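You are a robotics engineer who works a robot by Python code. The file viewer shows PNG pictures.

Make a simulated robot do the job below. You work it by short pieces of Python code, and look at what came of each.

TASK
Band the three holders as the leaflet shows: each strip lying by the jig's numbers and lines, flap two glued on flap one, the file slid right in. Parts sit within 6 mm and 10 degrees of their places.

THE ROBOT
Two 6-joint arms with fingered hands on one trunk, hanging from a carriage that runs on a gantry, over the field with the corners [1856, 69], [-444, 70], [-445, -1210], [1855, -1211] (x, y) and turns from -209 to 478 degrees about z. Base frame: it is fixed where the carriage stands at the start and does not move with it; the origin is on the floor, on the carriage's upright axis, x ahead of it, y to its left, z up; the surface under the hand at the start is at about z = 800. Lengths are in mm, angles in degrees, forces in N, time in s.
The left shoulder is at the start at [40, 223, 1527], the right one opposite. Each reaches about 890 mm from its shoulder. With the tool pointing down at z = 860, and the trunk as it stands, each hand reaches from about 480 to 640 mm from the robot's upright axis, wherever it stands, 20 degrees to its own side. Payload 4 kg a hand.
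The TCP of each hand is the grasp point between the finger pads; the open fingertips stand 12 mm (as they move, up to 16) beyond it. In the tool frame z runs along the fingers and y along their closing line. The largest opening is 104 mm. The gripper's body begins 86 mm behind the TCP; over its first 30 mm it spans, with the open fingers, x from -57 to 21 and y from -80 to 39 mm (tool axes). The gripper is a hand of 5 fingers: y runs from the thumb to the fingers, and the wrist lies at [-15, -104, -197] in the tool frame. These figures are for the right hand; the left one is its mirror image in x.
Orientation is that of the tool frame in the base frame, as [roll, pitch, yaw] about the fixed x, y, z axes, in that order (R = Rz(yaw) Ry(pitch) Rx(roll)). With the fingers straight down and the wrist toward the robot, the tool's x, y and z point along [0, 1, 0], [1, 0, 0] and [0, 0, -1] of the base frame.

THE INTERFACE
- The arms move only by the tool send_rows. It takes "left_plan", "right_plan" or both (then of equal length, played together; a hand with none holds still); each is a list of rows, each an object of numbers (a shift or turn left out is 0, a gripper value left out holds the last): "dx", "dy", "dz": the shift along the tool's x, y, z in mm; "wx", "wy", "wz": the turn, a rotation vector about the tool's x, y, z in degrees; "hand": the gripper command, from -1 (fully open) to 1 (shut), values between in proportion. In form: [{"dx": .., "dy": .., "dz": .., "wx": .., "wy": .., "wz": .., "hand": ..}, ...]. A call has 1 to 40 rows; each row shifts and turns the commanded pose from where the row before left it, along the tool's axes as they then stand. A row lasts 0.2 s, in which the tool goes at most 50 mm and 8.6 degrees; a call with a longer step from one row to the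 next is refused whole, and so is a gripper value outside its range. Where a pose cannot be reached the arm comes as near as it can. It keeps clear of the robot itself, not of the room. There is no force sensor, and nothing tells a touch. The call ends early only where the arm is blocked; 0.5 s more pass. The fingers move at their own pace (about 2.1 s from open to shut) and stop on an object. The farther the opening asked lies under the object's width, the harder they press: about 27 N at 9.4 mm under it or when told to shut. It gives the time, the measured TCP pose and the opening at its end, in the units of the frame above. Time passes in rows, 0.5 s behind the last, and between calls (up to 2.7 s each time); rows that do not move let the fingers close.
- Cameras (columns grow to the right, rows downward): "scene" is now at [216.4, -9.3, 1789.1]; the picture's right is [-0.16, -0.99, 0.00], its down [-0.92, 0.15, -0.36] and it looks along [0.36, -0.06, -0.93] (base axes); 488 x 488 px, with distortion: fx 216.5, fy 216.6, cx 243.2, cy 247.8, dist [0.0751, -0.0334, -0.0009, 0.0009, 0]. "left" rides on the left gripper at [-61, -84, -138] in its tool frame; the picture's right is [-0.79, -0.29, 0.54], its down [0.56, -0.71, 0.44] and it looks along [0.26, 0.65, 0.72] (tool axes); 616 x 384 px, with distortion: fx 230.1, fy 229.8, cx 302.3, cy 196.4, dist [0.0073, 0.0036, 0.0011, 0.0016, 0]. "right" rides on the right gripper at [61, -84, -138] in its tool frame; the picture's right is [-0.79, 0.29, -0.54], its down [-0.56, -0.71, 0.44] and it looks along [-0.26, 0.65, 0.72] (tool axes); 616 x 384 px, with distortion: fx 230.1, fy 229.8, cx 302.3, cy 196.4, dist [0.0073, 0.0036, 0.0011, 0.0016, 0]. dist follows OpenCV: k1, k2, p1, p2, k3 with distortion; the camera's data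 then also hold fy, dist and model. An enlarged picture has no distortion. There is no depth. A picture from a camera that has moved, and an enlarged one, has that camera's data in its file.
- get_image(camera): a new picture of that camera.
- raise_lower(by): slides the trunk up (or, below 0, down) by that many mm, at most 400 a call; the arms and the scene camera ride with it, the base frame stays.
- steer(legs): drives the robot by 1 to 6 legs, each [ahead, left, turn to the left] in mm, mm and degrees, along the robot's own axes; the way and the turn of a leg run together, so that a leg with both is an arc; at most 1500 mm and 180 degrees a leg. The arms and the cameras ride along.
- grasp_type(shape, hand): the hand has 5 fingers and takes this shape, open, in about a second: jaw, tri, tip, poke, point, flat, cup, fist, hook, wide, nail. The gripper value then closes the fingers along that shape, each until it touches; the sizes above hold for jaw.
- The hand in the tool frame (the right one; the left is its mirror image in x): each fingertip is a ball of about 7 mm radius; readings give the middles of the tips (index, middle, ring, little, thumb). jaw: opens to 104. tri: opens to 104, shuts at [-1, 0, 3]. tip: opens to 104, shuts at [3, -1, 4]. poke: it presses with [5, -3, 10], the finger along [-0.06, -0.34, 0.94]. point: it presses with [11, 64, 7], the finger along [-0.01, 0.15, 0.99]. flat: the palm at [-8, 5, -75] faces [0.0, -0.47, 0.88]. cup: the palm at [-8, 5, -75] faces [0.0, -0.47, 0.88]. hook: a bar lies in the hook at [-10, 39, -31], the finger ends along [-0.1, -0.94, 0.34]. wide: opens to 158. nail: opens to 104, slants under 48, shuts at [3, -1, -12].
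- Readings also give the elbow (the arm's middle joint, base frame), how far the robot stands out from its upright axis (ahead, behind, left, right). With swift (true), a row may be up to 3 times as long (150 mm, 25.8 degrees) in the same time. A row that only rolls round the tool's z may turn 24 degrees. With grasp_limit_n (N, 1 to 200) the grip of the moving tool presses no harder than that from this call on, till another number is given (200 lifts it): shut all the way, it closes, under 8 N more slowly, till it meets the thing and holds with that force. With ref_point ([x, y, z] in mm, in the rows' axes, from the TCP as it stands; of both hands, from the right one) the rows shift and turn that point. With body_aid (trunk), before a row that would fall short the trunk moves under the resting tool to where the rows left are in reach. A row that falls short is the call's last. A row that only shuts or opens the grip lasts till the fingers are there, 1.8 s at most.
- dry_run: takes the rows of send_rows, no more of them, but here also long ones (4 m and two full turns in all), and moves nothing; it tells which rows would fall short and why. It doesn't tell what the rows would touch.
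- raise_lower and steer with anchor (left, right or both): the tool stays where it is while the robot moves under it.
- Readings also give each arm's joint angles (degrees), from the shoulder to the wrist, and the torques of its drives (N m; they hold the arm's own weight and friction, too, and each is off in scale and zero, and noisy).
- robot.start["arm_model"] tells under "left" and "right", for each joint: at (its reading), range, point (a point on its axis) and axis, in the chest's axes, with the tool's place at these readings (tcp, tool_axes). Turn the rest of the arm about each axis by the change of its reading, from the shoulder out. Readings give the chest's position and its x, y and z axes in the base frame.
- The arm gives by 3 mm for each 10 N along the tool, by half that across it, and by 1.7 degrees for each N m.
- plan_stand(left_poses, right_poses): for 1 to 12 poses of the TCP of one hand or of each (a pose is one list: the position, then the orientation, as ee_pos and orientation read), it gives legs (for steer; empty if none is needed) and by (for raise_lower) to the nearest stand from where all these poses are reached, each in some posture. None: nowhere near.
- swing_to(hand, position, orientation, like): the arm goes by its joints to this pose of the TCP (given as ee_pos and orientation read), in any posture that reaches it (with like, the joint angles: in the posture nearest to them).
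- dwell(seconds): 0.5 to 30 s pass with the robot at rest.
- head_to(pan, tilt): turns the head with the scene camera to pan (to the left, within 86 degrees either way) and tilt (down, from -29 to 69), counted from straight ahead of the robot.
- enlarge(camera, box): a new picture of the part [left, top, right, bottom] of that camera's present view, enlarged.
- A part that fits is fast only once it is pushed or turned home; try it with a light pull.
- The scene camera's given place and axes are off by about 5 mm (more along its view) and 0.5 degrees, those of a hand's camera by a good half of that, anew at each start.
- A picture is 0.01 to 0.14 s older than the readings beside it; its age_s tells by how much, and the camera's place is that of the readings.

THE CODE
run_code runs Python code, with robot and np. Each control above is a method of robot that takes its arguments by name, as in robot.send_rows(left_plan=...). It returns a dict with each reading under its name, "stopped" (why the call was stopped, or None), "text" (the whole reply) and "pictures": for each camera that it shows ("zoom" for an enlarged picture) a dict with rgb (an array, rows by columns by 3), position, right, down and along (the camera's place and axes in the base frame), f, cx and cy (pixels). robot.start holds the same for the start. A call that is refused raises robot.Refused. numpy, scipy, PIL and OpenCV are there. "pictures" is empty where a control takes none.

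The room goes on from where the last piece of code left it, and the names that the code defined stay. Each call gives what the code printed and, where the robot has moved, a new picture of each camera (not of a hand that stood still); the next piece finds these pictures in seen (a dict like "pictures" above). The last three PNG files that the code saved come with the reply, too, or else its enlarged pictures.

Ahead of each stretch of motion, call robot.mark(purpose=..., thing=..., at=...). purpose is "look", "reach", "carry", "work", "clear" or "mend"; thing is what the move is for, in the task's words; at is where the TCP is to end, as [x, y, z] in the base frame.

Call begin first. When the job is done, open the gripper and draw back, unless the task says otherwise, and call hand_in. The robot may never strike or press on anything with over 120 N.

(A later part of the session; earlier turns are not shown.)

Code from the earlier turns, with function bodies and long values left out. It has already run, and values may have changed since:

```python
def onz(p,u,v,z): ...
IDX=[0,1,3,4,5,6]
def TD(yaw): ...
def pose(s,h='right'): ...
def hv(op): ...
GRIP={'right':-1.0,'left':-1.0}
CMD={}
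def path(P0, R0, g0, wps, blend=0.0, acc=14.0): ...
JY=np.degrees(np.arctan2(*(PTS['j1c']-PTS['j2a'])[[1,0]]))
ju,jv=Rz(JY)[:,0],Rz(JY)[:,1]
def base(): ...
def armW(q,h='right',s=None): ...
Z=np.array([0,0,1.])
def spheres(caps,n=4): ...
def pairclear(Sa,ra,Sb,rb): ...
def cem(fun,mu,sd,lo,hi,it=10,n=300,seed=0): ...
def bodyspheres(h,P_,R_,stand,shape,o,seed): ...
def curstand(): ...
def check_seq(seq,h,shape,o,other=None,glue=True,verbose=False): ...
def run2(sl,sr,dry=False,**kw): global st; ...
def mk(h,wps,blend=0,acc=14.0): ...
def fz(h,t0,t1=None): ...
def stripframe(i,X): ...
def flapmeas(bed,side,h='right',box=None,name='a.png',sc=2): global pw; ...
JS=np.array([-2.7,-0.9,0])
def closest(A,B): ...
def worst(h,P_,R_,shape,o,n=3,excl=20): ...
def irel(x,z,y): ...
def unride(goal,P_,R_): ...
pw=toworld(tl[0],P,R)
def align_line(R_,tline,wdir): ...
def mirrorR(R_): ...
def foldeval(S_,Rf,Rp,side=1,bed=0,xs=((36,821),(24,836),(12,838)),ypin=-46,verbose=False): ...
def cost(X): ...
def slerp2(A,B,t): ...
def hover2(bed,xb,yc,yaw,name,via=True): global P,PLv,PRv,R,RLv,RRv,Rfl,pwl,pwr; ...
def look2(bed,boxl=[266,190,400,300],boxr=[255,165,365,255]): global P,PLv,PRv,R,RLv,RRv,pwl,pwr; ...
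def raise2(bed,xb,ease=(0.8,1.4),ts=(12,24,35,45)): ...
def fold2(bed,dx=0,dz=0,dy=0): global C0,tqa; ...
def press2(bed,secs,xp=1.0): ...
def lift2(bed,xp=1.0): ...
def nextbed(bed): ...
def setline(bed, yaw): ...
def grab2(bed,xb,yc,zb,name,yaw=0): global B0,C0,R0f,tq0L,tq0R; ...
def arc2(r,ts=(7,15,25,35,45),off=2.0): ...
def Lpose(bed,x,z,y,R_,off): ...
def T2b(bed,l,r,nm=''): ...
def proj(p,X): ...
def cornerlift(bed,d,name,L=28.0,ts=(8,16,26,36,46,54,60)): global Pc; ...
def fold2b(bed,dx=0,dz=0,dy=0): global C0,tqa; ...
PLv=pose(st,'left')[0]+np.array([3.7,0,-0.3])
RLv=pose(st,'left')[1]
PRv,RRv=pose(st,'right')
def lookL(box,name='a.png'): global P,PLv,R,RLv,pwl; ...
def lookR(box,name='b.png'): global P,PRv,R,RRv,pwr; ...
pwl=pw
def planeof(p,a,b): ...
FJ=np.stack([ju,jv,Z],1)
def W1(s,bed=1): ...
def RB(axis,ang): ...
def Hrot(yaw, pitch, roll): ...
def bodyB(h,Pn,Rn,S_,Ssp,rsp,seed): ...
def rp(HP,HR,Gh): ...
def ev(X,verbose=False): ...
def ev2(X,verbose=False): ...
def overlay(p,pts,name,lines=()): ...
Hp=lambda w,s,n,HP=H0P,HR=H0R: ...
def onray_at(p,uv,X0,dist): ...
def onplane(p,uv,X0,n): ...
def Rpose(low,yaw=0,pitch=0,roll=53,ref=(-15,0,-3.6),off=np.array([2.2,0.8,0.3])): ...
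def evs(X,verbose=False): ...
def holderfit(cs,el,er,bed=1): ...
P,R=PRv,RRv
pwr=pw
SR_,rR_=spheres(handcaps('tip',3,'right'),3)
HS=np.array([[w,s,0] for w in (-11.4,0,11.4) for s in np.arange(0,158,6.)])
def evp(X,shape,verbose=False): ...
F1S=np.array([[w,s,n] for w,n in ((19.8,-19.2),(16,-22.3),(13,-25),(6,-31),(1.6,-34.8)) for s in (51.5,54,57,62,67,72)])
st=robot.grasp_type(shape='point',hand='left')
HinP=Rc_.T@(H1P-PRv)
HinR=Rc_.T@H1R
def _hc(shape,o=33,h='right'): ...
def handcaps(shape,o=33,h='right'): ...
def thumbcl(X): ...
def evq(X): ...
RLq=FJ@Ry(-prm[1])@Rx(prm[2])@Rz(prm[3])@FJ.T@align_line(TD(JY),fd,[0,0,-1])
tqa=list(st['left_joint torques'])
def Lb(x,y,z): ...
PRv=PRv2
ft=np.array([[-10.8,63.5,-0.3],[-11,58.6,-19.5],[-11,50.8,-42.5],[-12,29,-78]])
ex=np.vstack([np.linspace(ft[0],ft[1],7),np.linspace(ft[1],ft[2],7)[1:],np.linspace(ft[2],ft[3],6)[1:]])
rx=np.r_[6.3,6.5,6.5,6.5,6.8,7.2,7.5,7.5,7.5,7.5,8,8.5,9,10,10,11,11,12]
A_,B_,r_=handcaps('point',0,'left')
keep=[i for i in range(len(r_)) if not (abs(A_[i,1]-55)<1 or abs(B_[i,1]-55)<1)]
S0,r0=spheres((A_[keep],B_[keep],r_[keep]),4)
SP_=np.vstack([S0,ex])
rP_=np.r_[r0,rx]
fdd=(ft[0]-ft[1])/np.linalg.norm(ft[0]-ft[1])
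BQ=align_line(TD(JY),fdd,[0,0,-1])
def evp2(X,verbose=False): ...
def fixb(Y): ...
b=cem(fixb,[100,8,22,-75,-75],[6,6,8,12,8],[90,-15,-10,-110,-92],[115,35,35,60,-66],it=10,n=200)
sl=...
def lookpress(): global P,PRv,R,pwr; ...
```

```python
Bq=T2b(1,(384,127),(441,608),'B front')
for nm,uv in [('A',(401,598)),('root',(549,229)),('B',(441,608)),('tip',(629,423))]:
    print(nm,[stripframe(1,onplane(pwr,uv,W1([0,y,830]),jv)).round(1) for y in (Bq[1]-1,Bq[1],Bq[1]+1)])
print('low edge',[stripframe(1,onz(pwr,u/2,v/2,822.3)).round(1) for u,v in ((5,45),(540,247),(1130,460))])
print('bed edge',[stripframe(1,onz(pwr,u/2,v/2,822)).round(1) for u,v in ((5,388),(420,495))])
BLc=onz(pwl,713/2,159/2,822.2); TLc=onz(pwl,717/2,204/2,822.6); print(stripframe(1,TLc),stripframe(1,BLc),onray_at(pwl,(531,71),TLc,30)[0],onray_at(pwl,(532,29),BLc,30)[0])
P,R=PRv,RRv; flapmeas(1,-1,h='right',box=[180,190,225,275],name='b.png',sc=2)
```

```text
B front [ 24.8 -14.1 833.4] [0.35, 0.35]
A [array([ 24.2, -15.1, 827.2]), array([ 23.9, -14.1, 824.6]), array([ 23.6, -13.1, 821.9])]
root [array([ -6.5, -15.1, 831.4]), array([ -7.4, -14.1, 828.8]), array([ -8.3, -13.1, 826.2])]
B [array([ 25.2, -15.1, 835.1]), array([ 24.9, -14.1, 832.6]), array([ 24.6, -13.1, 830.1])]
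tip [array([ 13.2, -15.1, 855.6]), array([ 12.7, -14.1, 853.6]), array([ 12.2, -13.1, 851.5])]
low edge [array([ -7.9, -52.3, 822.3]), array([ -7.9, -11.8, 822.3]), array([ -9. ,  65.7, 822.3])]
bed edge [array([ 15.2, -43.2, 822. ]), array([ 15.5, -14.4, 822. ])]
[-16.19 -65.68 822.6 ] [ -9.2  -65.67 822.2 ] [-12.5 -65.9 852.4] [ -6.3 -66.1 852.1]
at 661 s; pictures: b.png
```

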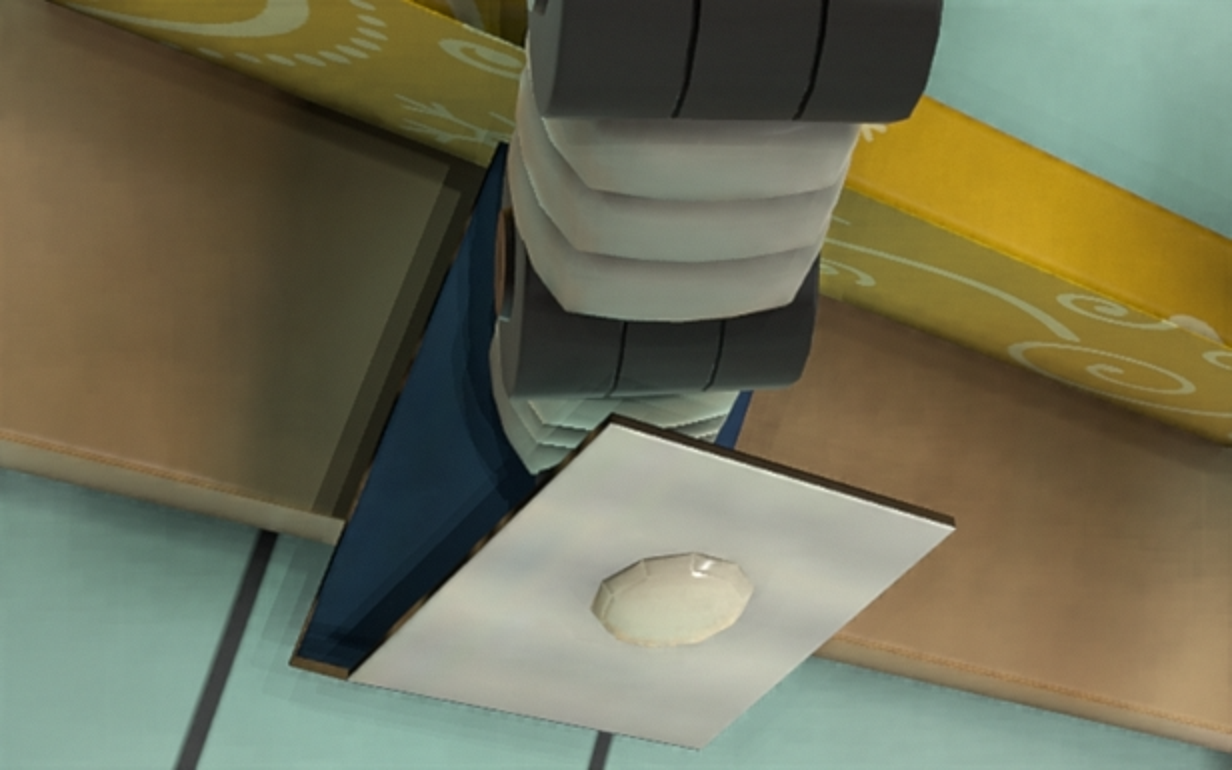

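```python
robot.mark(purpose='mend',thing='blue strip',at=[float(v) for v in Lb(-33,-5,826).round()])
sl=mk('left',[dict(p=Lb(0,-6,836),v=4),dict(p=Lb(-4,-16,866),v=7),dict(p=Lb(-30,-12,866),v=8),dict(p=Lb(-34,-5,836),v=7)],blend=6)
o1=check_seq(sl,'left','point',0,other=bodyspheres('right',*CMD['right'],curstand(),'tip',3,st['right_joint angles'])[:2]); print(worst('left',Lb(-34,-5,824),RLq,'point',0,n=2,excl=0))
Pr1=CMD['right'][0]+ju*2.5
run2(sl,[(CMD['right'][0],CMD['right'][1],GRIP['right'])]*6+mk('right',[dict(p=Pr1+Z*2.5,v=1.5),dict(p=Pr1,v=1.5)]))
tqa=list(st['left_joint torques'])
lookL([270,130,410,260]); lookR([50,60,330,300])
print([stripframe(1,PLv+RLv@np.array(st['left_fingertips'][k])).round(1) for k in (0,4)],st['left_fingertips'][0])
```

```text
min qual 7 obst -8 other 5
(6, [(-7, [75.0, -6.0, 825.0], np.float64(8.0)), (5, [30.0, -35.0, 846.0], np.float64(10.5))])
left [264.5, 17.2, 835.7] meas-cmd [0.6 1.3 0.7] open 95.9 tq [22.7, -2.4, -0.03, 7.81, 0.04, 0.4, -0.02]
right [340.0, 109.6, 842.3] meas-cmd [-0.6  1.1 -0.1] open 0.1 tq [18.8, -3.44, 0.26, 5.22, -0.54, 0.36, 0.18]
vis [267.95  17.84 835.13] [175.27 -18.66 118.03] n 4 rms 0.04 read [263.59  19.51 835.72] vis-cmd [4.02 1.94 0.11]
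vis [343.18 109.53 841.91] [-179.1    19.49 -104.01] n 3 rms 0.15 read [340.55 109.19 842.4 ] vis-cmd [ 2.55  1.06 -0.44]
[array([-34.5,  -5.4, 836.6]), array([-59.1, -31. , 857.9])] [-10.6, 61.8, 0.0]
at 665 s; pictures: scene, right, left, a.png, b.png
```

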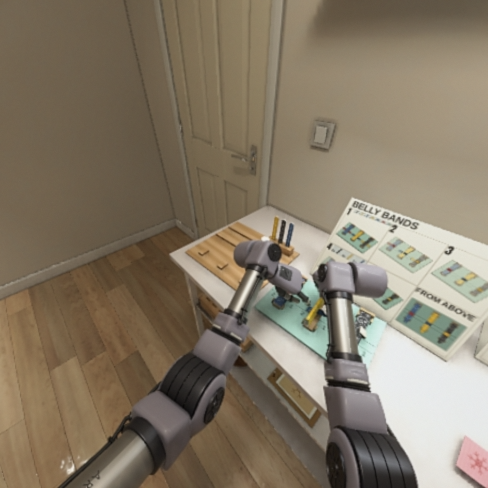

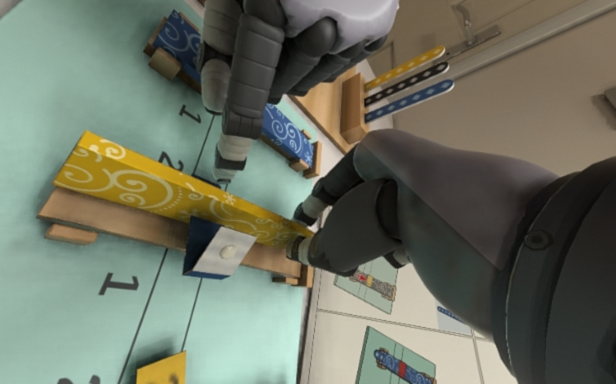

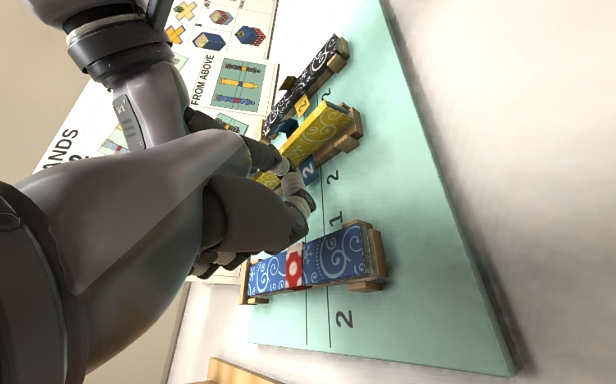

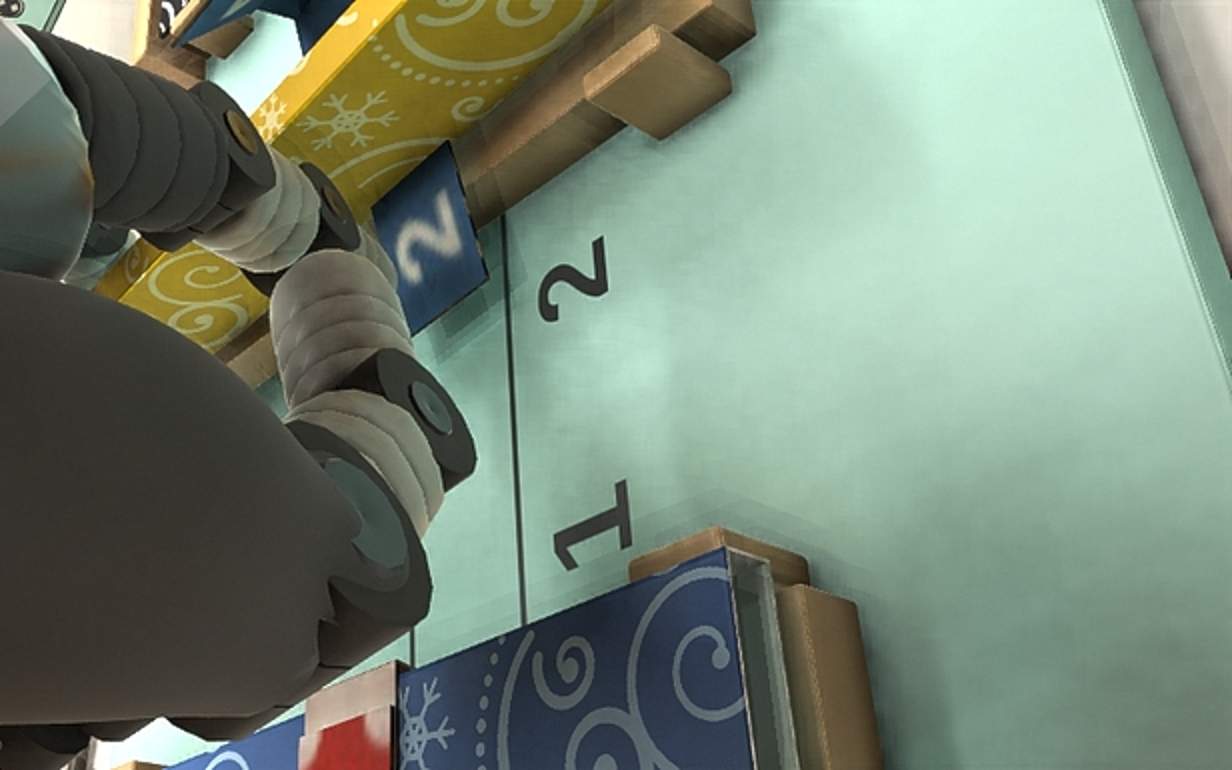

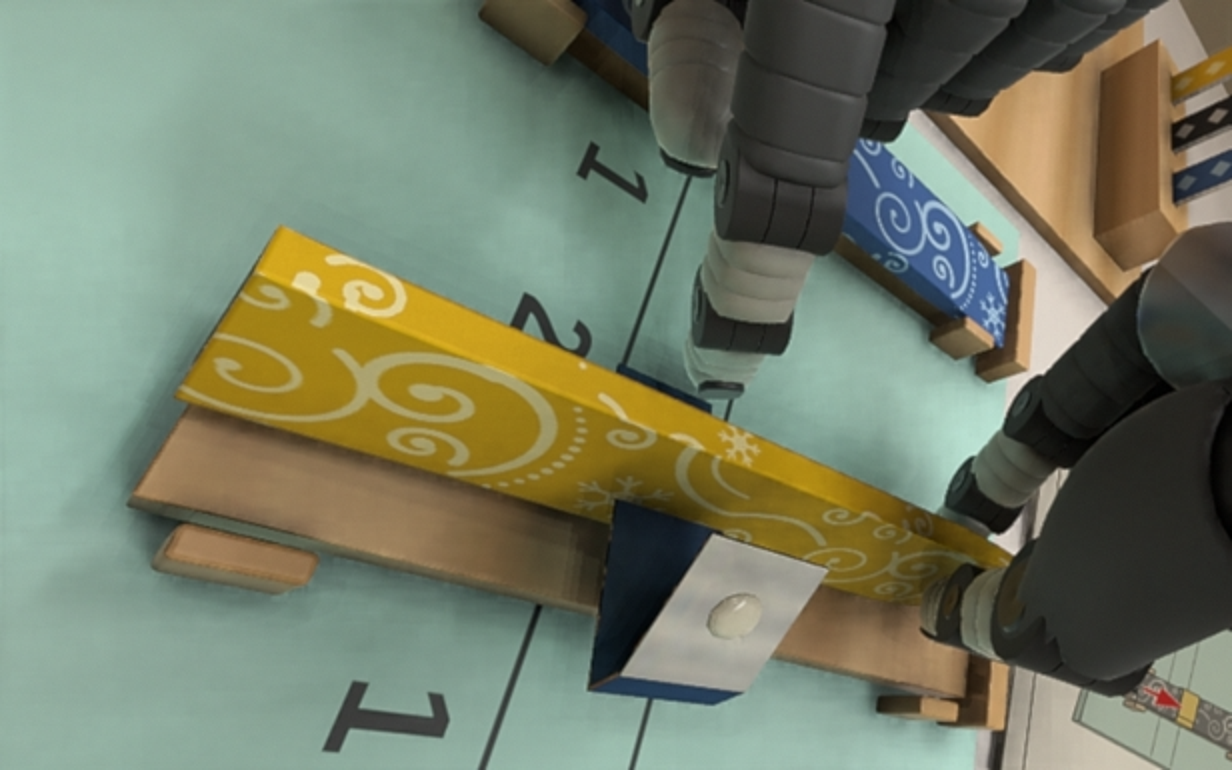

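```python
E1=T2b(1,(489,278),(622,365),'E front'); print('root',onray_at(pwl,(448,140),W1(E1),25.5))
def mouthR(BR,TR,BL):
    print([stripframe(1,onplane(pwr,uv,W1([0,-68.0,830]),jv)).round(1) for uv in (TR,BR,BL)])
mouthR((253,269),(282,226),(175,395))
run2(mk('left',[dict(p=Lb(-28.5,-5,830),v=3),dict(p=Lb(-28.5,-5,821.5),v=1.5)],blend=2),[])
print(fz('left',tqa)[1])
lookL([270,130,410,260]); lookR([50,60,330,300])
print([stripframe(1,PLv+RLv@np.array(st['left_fingertips'][k])).round(1) for k in (0,4)],st['left_fingertips'][0])
```

```text
E front [-31.4 -16.3 819.7] [0.45, 0.45]
root [array([-23. , -30.5, 839.1]), array([ -6.7, -15.3, 825.9])]
[array([-49.6, -68. , 774.2]), array([-36.9, -68. , 779.2]), array([-16.4, -68. , 757.8])]
left [267.7, 18.7, 822.5] meas-cmd [-1.7  2.3  2. ] open 0.4 tq [19.99, -3.01, -0.18, 6.09, 0.17, -0.11, 0.0]
right [340.8, 109.4, 842.5] meas-cmd [0.2 0.9 0.1] open 0.1 tq [19.72, -3.12, 0.28, 5.73, -0.78, 0.56, 0.15]
[ 4.  -6.1  nan  4.5 -2.1  6.8  nan]
vis [271.07  18.42 821.11] [174.97 -18.69 118.23] n 4 rms 0.02 read [266.    18.27 821.29] vis-cmd [1.66 2.   0.59]
vis [342.54 109.65 841.48] [-179.26   19.51 -104.02] n 1 rms 0.00 read [339.02 108.76 841.38] vis-cmd [ 1.91  1.17 -0.87]
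[array([-30.3,  -4.7, 822.4]), array([-56. , -30.7, 844. ])] [-10.8, 62.8, 0.5]
at 667 s; pictures: scene, left, a.png, b.png
```

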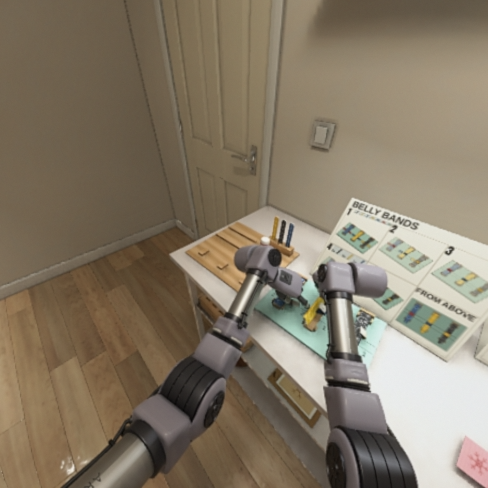

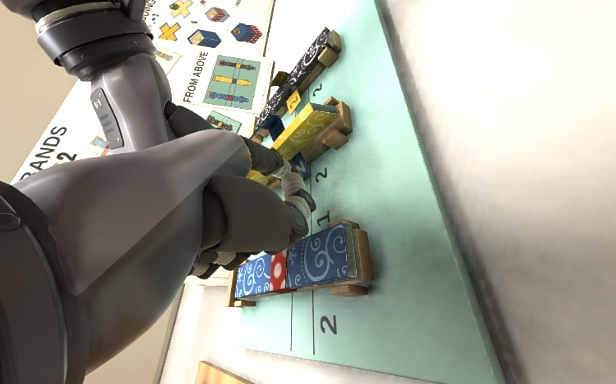

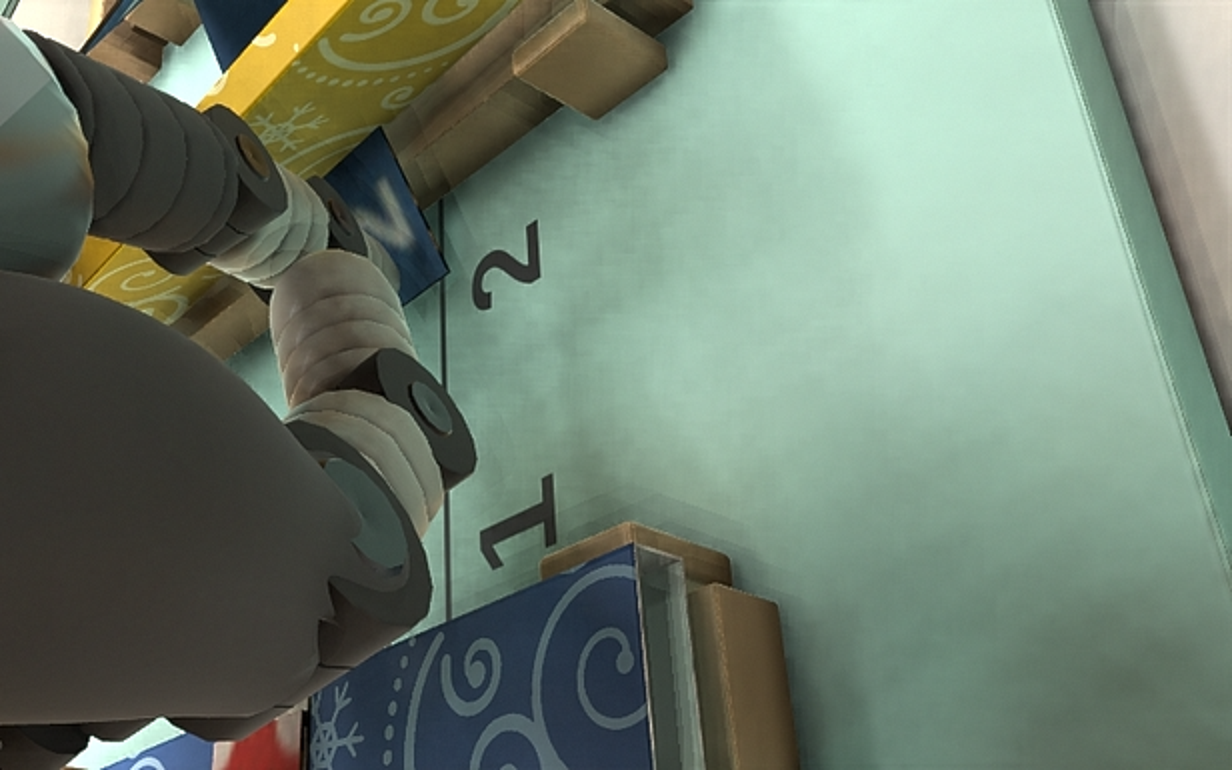

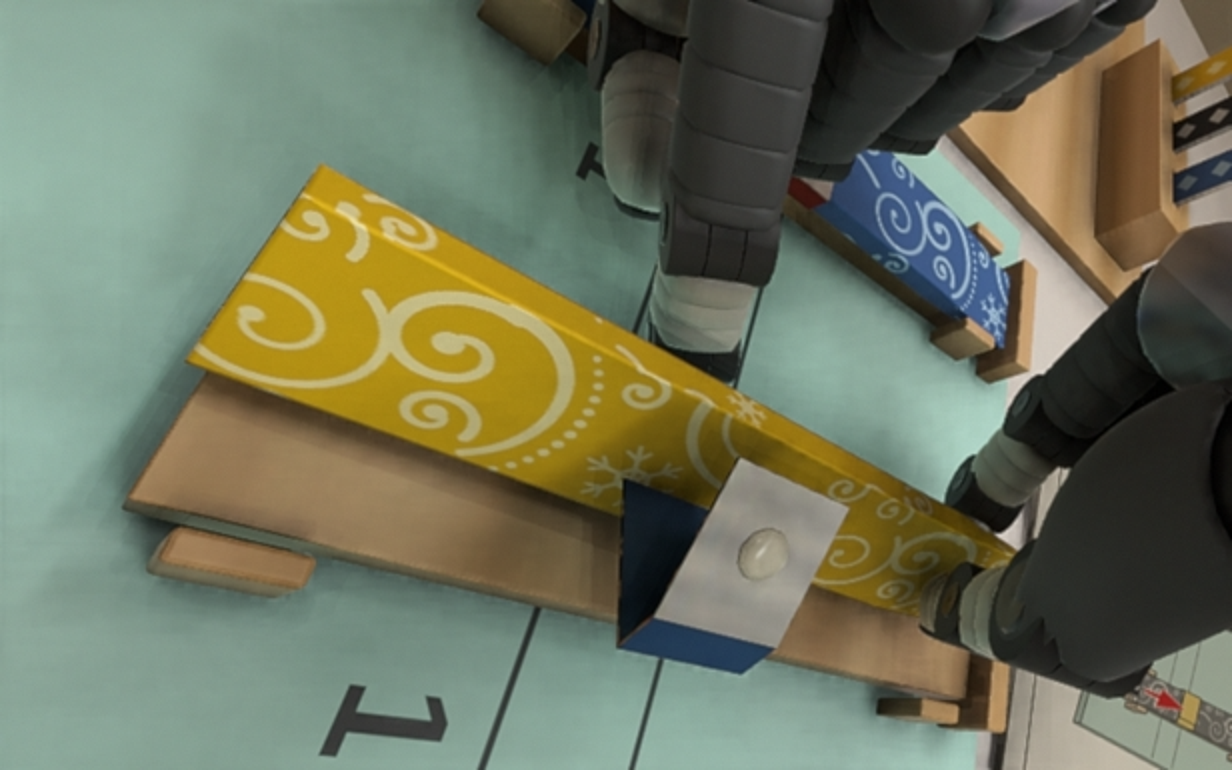

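```python
PRv2=pose(st,'right')[0]+np.array([3.1,0.2,-0.7]); pwr['position']=pwr['position']+PRv2-PRv; PRv=PRv2
pr_old=pwr
P,R=PLv,RLv; flapmeas(1,-1,h='left',box=[270,85,380,225],name='a.png',sc=2); pwl=pw
```

```text
at 667 s; pictures: a.png
```

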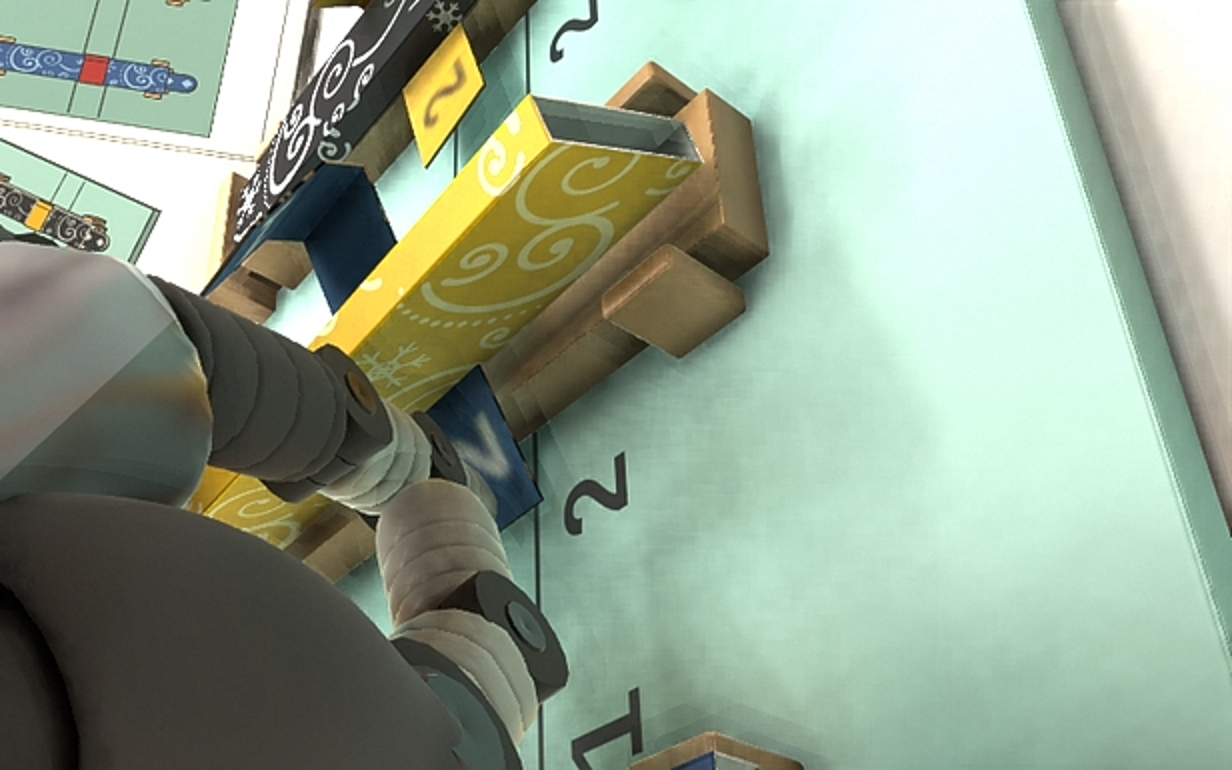

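```python
H1P,H1R=holderfit(dict(TR=((551,141),(322,164)),BR=((530,95),(307,195)),BL=((684,123),(187,360))),((530,95),(310,350)),((187,360),(580,502)))
print(stripframe(1,H1P))
for nm,l,r in [('A',(375,187),(619,648)),('B',(364,166),(655,617))]: print(H1R.T@(W1(T2b(1,l,r,nm))-H1P))
root=onplane(pwl,(480,364),H1P+H1R[:,2]*3.6,H1R[:,2]); rl=H1R.T@(root-H1P); print('flap root',rl,stripframe(1,root))
for s in (rl[1]-0.7,rl[1],rl[1]+0.7):
    E=onplane(pwl,(543,499),H1P+H1R[:,1]*s,H1R[:,1]); print('flap end',H1R.T@(E-H1P),stripframe(1,E))
print([H1R.T@(W1(v)-H1P) for v in onray_at(pwl,(543,499),root,25.6)])
print('mid root',H1R.T@(onplane(pwr,(624,479),H1P-H1R[:,2]*3.6,H1R[:,2])-H1P))
```

```text
TR [-20.3 -66.  853.5] [0.41, 0.41]
BR [-14.2 -65.6 856.6] [0.31, 0.31]
BL [ -0.8 -66.9 829.8] [0.43, 0.43]
axis [ 0.    1.   -0.06] w [-0.45  0.05  0.89] roll 63 yaw -0.1 pitch -3.2
[  4.77 131.79   6.22]
[  0.44 130.68 -10.3 ]
[-10.57 -66.45 841.64]
A [ 23.2 -11.9 845.6] [0.54, 0.54]
[ -8.82  54.34 -33.2 ]
B [ 20.2 -13.8 851.6] [2.25, 2.25]
[ -2.2   52.11 -33.24]
flap root [-12.25  51.65   3.6 ] [ -8.22 -15.58 826.25]
flap end [-12.91  50.95  29.  ] [-30.65 -16.89 814.36]
flap end [-13.65  51.65  28.72] [-30.06 -16.23 813.78]
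flap end [-14.39  52.35  28.43] [-29.48 -15.56 813.21]
[array([-12.46,  50.52,  29.17]), array([-22.89,  60.37,  25.24])]
mid root [-6.49 52.01 -3.6 ]
at 667 s; pictures: none, as the robot has not moved
```

```python
Pc_,Rc_=CMD['right']
# in-hand pose as it was unloaded (roll ~103), with the pinch now at s=131.5, w=2.6
HR0=Hrot(np.array([0.]),np.array([-2.5]),np.array([103.]))[0]; mid=PRv+RRv@np.mean([st['right_fingertips'][0],st['right_fingertips'][4]],0)
HP0=mid-HR0@np.array([2.6,131.3,-1.2]); HinP=Rc_.T@(HP0-PRv); HinR=Rc_.T@HR0; print(stripframe(1,HP0))
off=np.array([2.4,1.0,-0.5])
Ph,Rh=Rpose([-4,-64.5,823.5],roll=66,off=off)
robot.mark(purpose='mend',thing='yellow holder',at=[float(v) for v in Ph.round()])
sl=mk('left',[dict(p=Lb(-34,-5,838),v=5),dict(p=Lb(-36,-8,872),v=8),dict(p=Lb(-2,-4,872),v=6)],blend=8)
sr=[(Pc_,Rc_,GRIP['right'])]*4+mk('right',[dict(p=(Pc_+Ph)/2+Z*5,R=slerp2(Rc_,Rh,0.5),v=3,w=4),dict(p=Ph,R=Rh,v=3,w=4)],blend=3)
o1=check_seq(sl,'left','point',0); o2=check_seq(sr,'right','tip',3); n=max(len(sl),len(sr)); cl=[]
for i in range(n):
    a=sl[min(i,len(sl)-1)]; b_=sr[min(i,len(sr)-1)]
    A=bodyspheres('left',a[0],a[1],curstand(),'point',0,st['left_joint angles']); B=bodyspheres('right',b_[0],b_[1],curstand(),'tip',3,st['right_joint angles'])
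    hs=b_[0]+b_[1]@HinP+(b_[1]@HinR@np.vstack([HS,F1S]).T).T
    cl.append((closest(A,B)[0],closest(A,(hs,np.full(len(hs),3.6)))[0]))
cl=np.array(cl); print(cl.T)
if cl[:,0].min()>3 and min(o1[:,-3].min(),o2[:,-3].min())>2:
    run2(sl,sr); lookL([270,130,410,260]); lookR([50,60,330,300])
    print([stripframe(1,PLv+RLv@np.array(st['left_fingertips'][k])).round(1) for k in (0,4)],st['left_fingertips'][0])
```

```text
[-10.25 -66.53 840.57]
min qual 7 obst -5 other 999
min qual 4 obst -2 other 999
[[22.1 22.5 23.4 24.6 29.8 35.5 41.8 43.5 44.  43.8 43.2 42.6 41.8 41.1]
 [ 8.8  9.9 11.1 11.1 12.1 14.7 18.8 21.2 20.5 17.9 15.6 13.8 12.7 12.2]]
left [296.1, 21.0, 871.0] meas-cmd [ 0.4  1.1 -0. ] open 0.4 tq [22.25, -3.94, -0.03, 7.24, 0.01, 0.36, 0.08]
right [354.4, 111.8, 845.7] meas-cmd [-0.4  0.1  0.2] open 2.1 tq [17.8, -1.83, 0.18, 6.4, 0.03, 0.81, 0.12]
vis [299.    22.16 868.83] [175.3  -18.66 118.01] n 3 rms 0.02 read [294.05  21.96 868.91] vis-cmd [ 3.31  2.23 -2.19]
vis [355.7  113.56 843.51] [ 145.04    6.49 -113.1 ] n 1 rms 0.00 read [354.09 112.42 844.44] vis-cmd [ 0.9   1.83 -2.  ]
[array([ -2. ,  -4.3, 870. ]), array([-27.7, -29.6, 891.5])] [-11.3, 62.7, 0.1]
at 670 s; pictures: scene, right, left, a.png, b.png
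```

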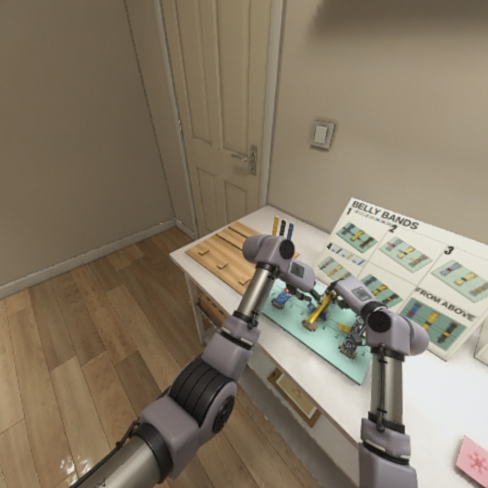

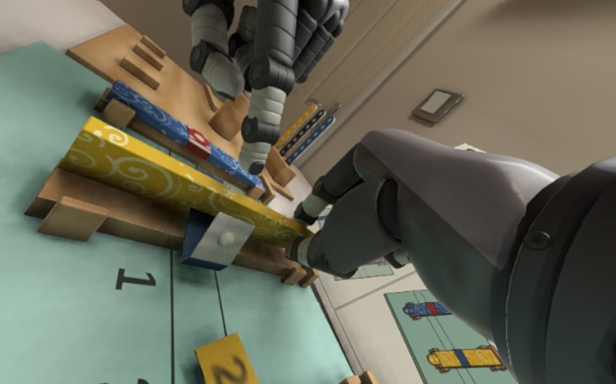

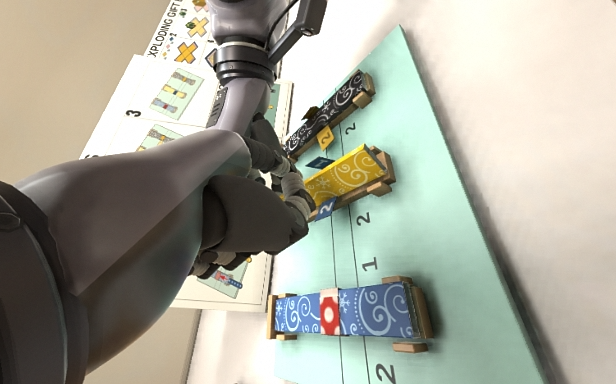

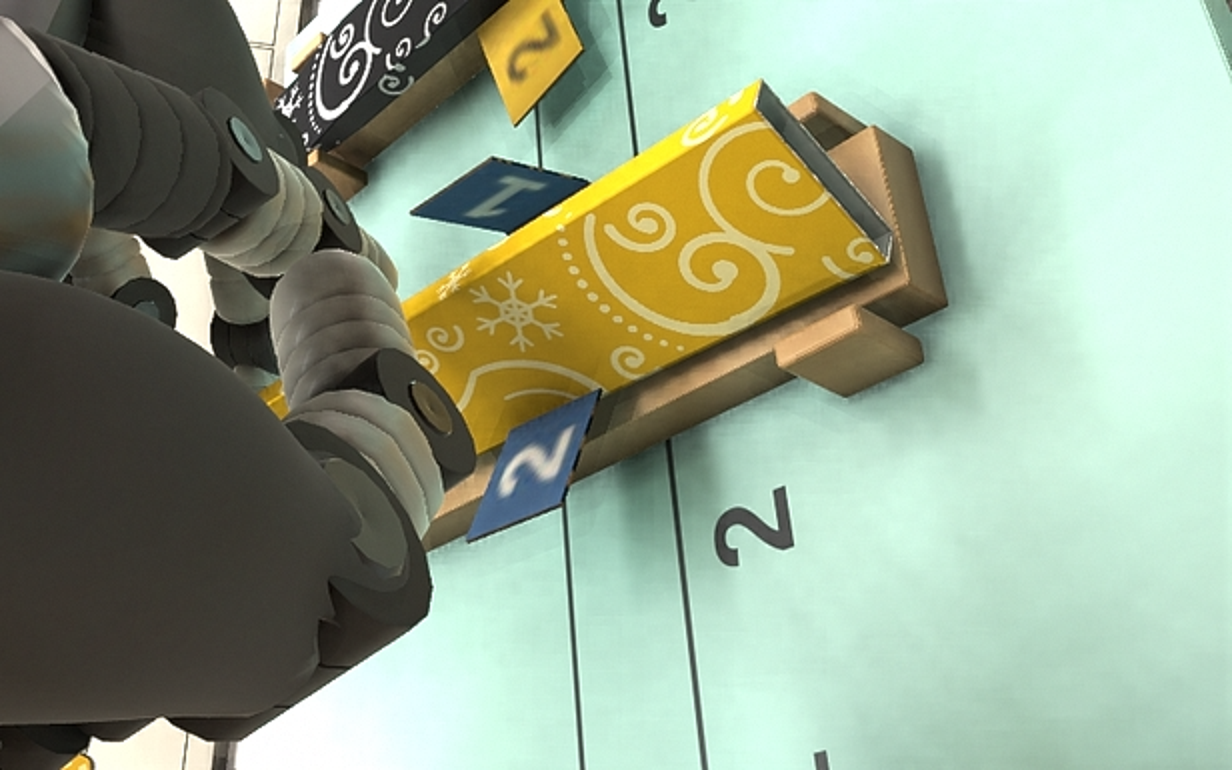

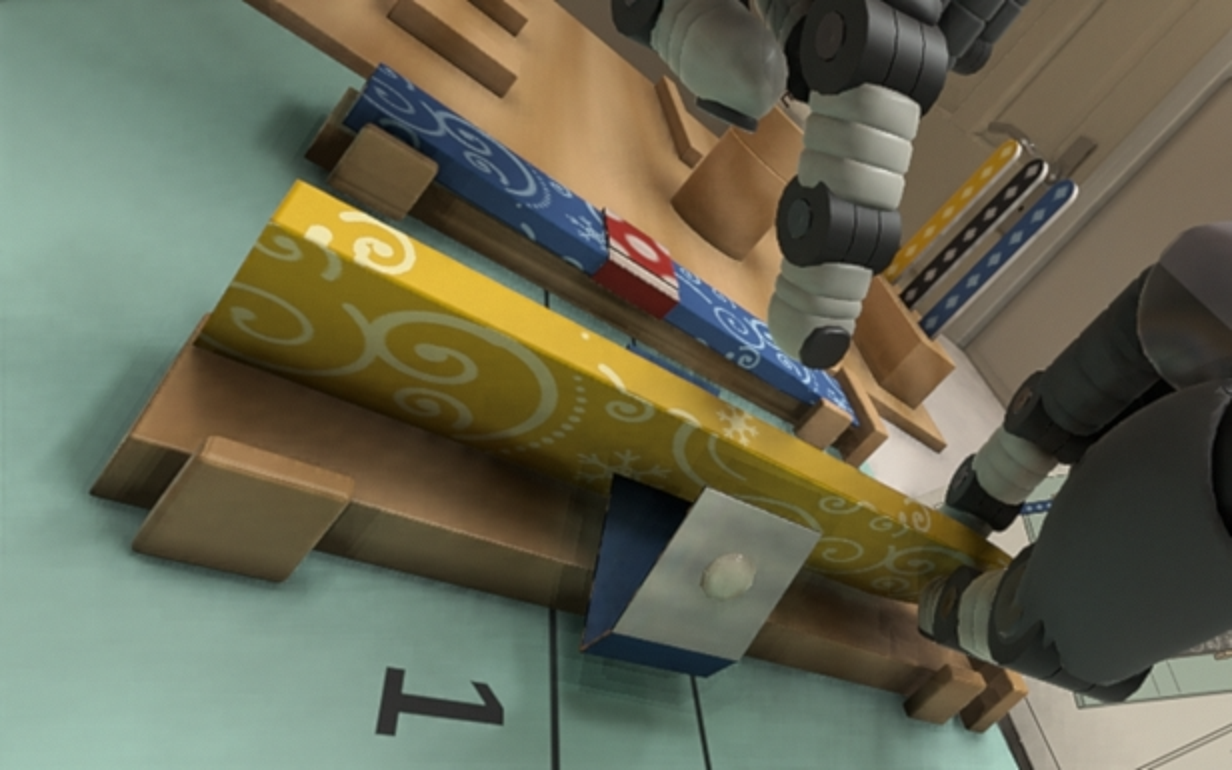

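```python
wv=FJ@np.array([np.cos(np.radians(66)),0,np.sin(np.radians(66))]); Pc_,Rc_=CMD['right']
robot.mark(purpose='mend',thing='yellow holder',at=[float(v) for v in (Pc_+wv*36).round()])
sr=[(Pc_-Z*0.8,Rc_,hv(0))]+[(Pc_-Z*0.8,Rc_,hv(20))]*4+[(p,R_,hv(20)) for p,R_,g in path(Pc_-Z*0.8,Rc_,0,[dict(p=Pc_+wv*36+ju*8,v=6)])]
run2([],sr,grasp_limit_n=30)
lookL([270,130,410,260]); lookR([90,130,330,330])
```

```text
left [296.4, 21.0, 870.8] meas-cmd [ 0.7  1.1 -0.2] open 0.4 tq [22.63, -3.19, 0.16, 7.14, 0.06, 0.43, 0.01]
right [377.5, 114.4, 877.8] meas-cmd [ 0.2  0.5 -0.6] open 21.1 tq [17.83, -1.59, 0.48, 6.32, 0.08, 0.66, 0.18]
vis [298.98  21.9  869.04] [175.29 -18.67 118.02] n 3 rms 0.04 read [294.36  22.08 868.67] vis-cmd [ 3.29  1.97 -1.97]
vis [378.89 115.16 876.86] [ 145.09    6.48 -113.15] n 2 rms 0.02 read [376.48 115.03 876.83] vis-cmd [ 1.56  1.28 -1.54]
at 674 s; pictures: scene, right, a.png, b.png
```

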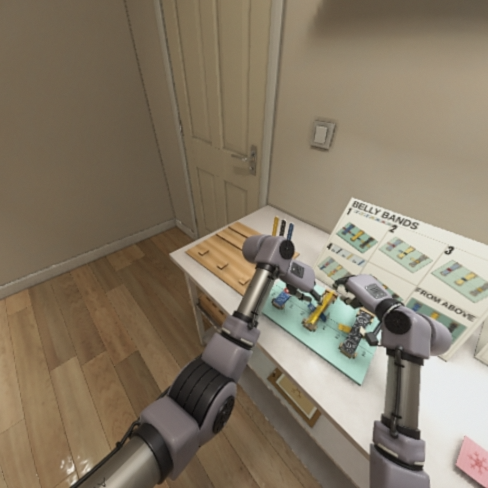

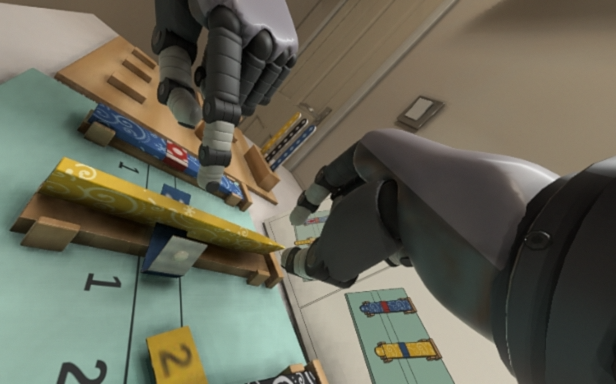

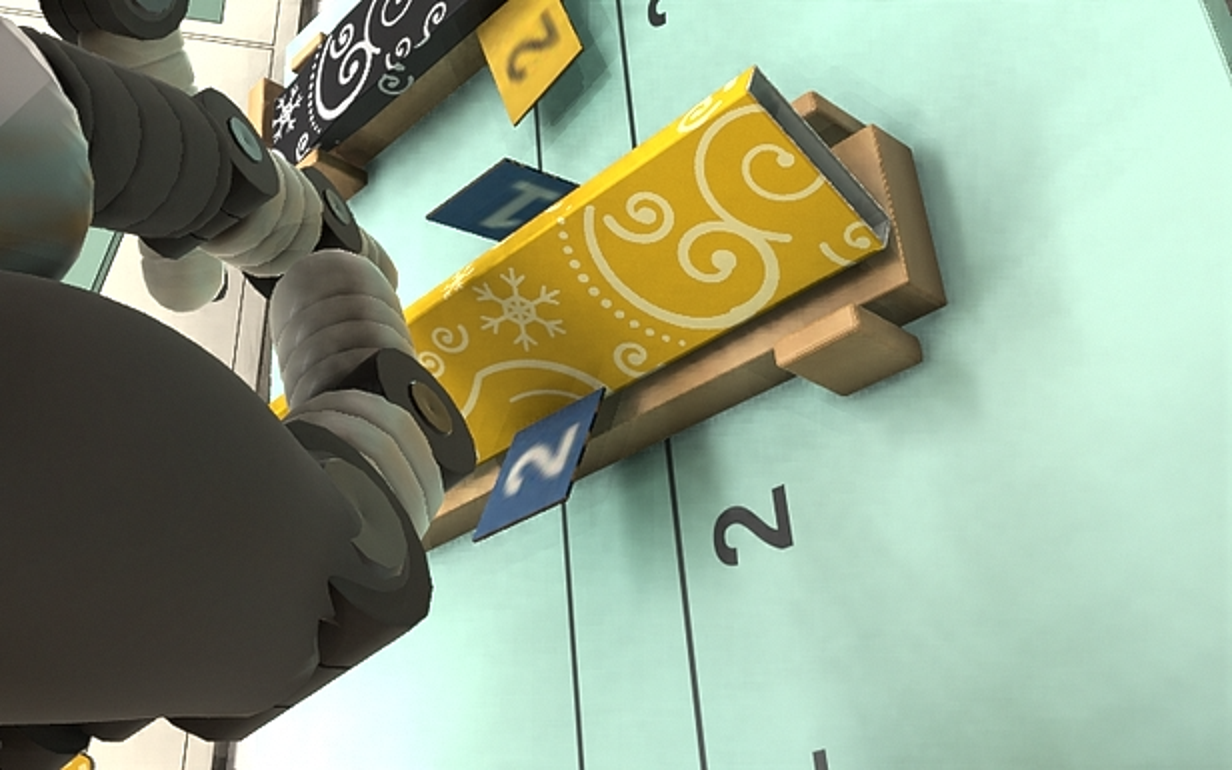

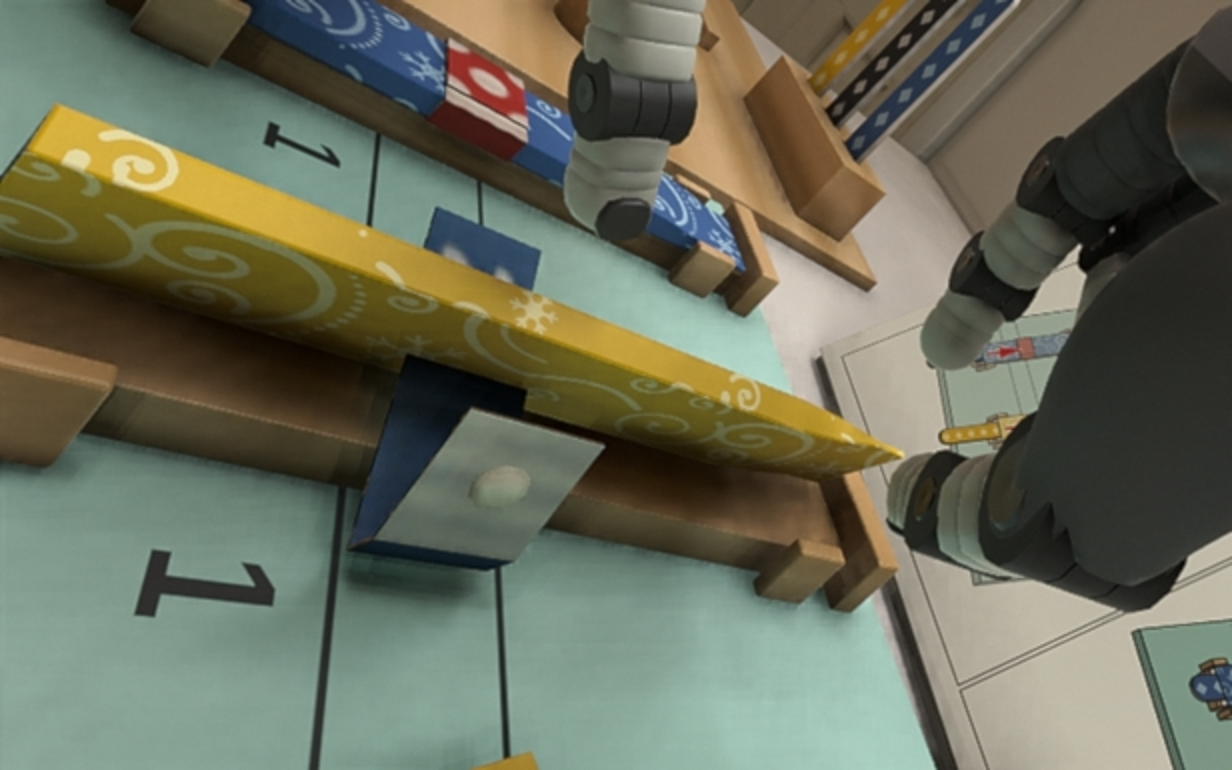

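```python
TRm=T2b(1,(748,92),(58,103),'TR'); BRm=T2b(1,(753,66),(27,148),'BR'); BLm=stripframe(1,onz(pwl,889/2,220/2,822)); print('BL',BLm)
o1,n1=planeof(pwl,(748,92),(405,318)); o2,n2=planeof(pwr,(58,103),(800,398)); ax=np.cross(n1,n2); ax/=np.linalg.norm(ax); ax*=np.sign(ax@jv); print(FJ.T@ax)
for nm,l,r in [('E1',(569,500),(437,207)),('E2',(473,542),(541,250)),('T1',(506,158),(471,408)),('T2',(426,217),(606,445))]: T2b(1,l,r,nm)
bl=PLv+RLv@np.array(st['left_fingertips'][0]); print(stripframe(1,bl))
```

```text
TR [  4.  -64.8 851.8] [0.17, 0.17]
BR [ 10.2 -64.6 849.1] [0.06, 0.06]
BL [ -3.12 -64.5  822.  ]
[-0.    1.    0.01]
E1 [-32.4 -13.6 837.7] [0.32, 0.32]
E2 [-32.5   7.2 838.4] [0.12, 0.12]
T1 [ 27.8 -13.3 846.5] [0.17, 0.17]
T2 [ 27.7   7.8 846.7] [0.29, 0.29]
[ -2.09  -4.55 870.21]
at 674 s; pictures: none, as the robot has not moved
```

```python
Lc=CMD['left'][0].copy(); bs=stripframe(1,bl); dvis=PLv-pose(st,'left')[0]
def ballnow():
    Pm,Rm=pose(st,'left'); return stripframe(1,Pm+dvis+Rm@np.array(st['left_fingertips'][0]))
def FL():
    w=armW(np.array(st['left_joint angles']),'left'); tip=pose(st,'left')[0]+pose(st,'left')[1]@np.array(st['left_fingertips'][0])
    J=np.array([np.cross(w[3][i],tip-w[2][i])/1000 for i in range(7)]); dt=np.array(st['left_joint torques'])-np.array(tqa); Wt=np.array([1,1,1,1.5,3,3,3.])
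    return (FJ.T@np.linalg.lstsq(J*Wt[:,None],dt*Wt,rcond=None)[0]).round(1)     # force of the finger on the thing
def quiet2(sl,sr=[],**kw):
    import io,contextlib
    f=io.StringIO()
    with contextlib.redirect_stdout(f): run2(sl,sr,**kw)
    if st['stopped']: print('STOPPED',st['stopped'])
robot.mark(purpose='mend',thing='yellow holder',at=[float(v) for v in Lb(14,-3,836).round()])
quiet2(mk('left',[dict(p=Lb(1.8,-3.5,861),v=3)])); tqa=list(st['left_joint torques']); print(ballnow())
for k,(x,z) in enumerate([(1.6,857),(1.0,853.5),(0.3,850),(-0.2,846.5),(-0.6,843),(-1,839.5),(-1.3,836)]):
    quiet2([(Lb(x,-3.5,z),RLq,1.0)]); b_=ballnow(); F=FL(); print(z,b_.round(1),F,st['left_fingertips'][0])
    if b_[2]<854.5 or b_[0]>8 or F[2]<-28: break
lookL([270,130,410,260]); lookR([90,130,330,330])
```

```text
[  1.57  -4.56 862.12]
857 [  1.1  -4.2 856.6] [-0.2  0.   0.1] [-11.3, 62.7, 0.1]
853.5 [  2.6  -4.8 853.6] [-0.3 -0.3 -0.3] [-12.5, 63.4, 0.3]
vis [302.69  22.16 853.82] [175.17 -18.67 118.06] n 3 rms 0.02 read [298.44  23.81 853.57] vis-cmd [ 4.02  0.89 -0.5 ]
vis [379.06 115.23 876.84] [ 145.1     6.48 -113.12] n 2 rms 0.02 read [376.55 114.99 876.7 ] vis-cmd [ 1.72  1.36 -1.56]
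at 676 s; pictures: scene, left, a.png, b.png
```

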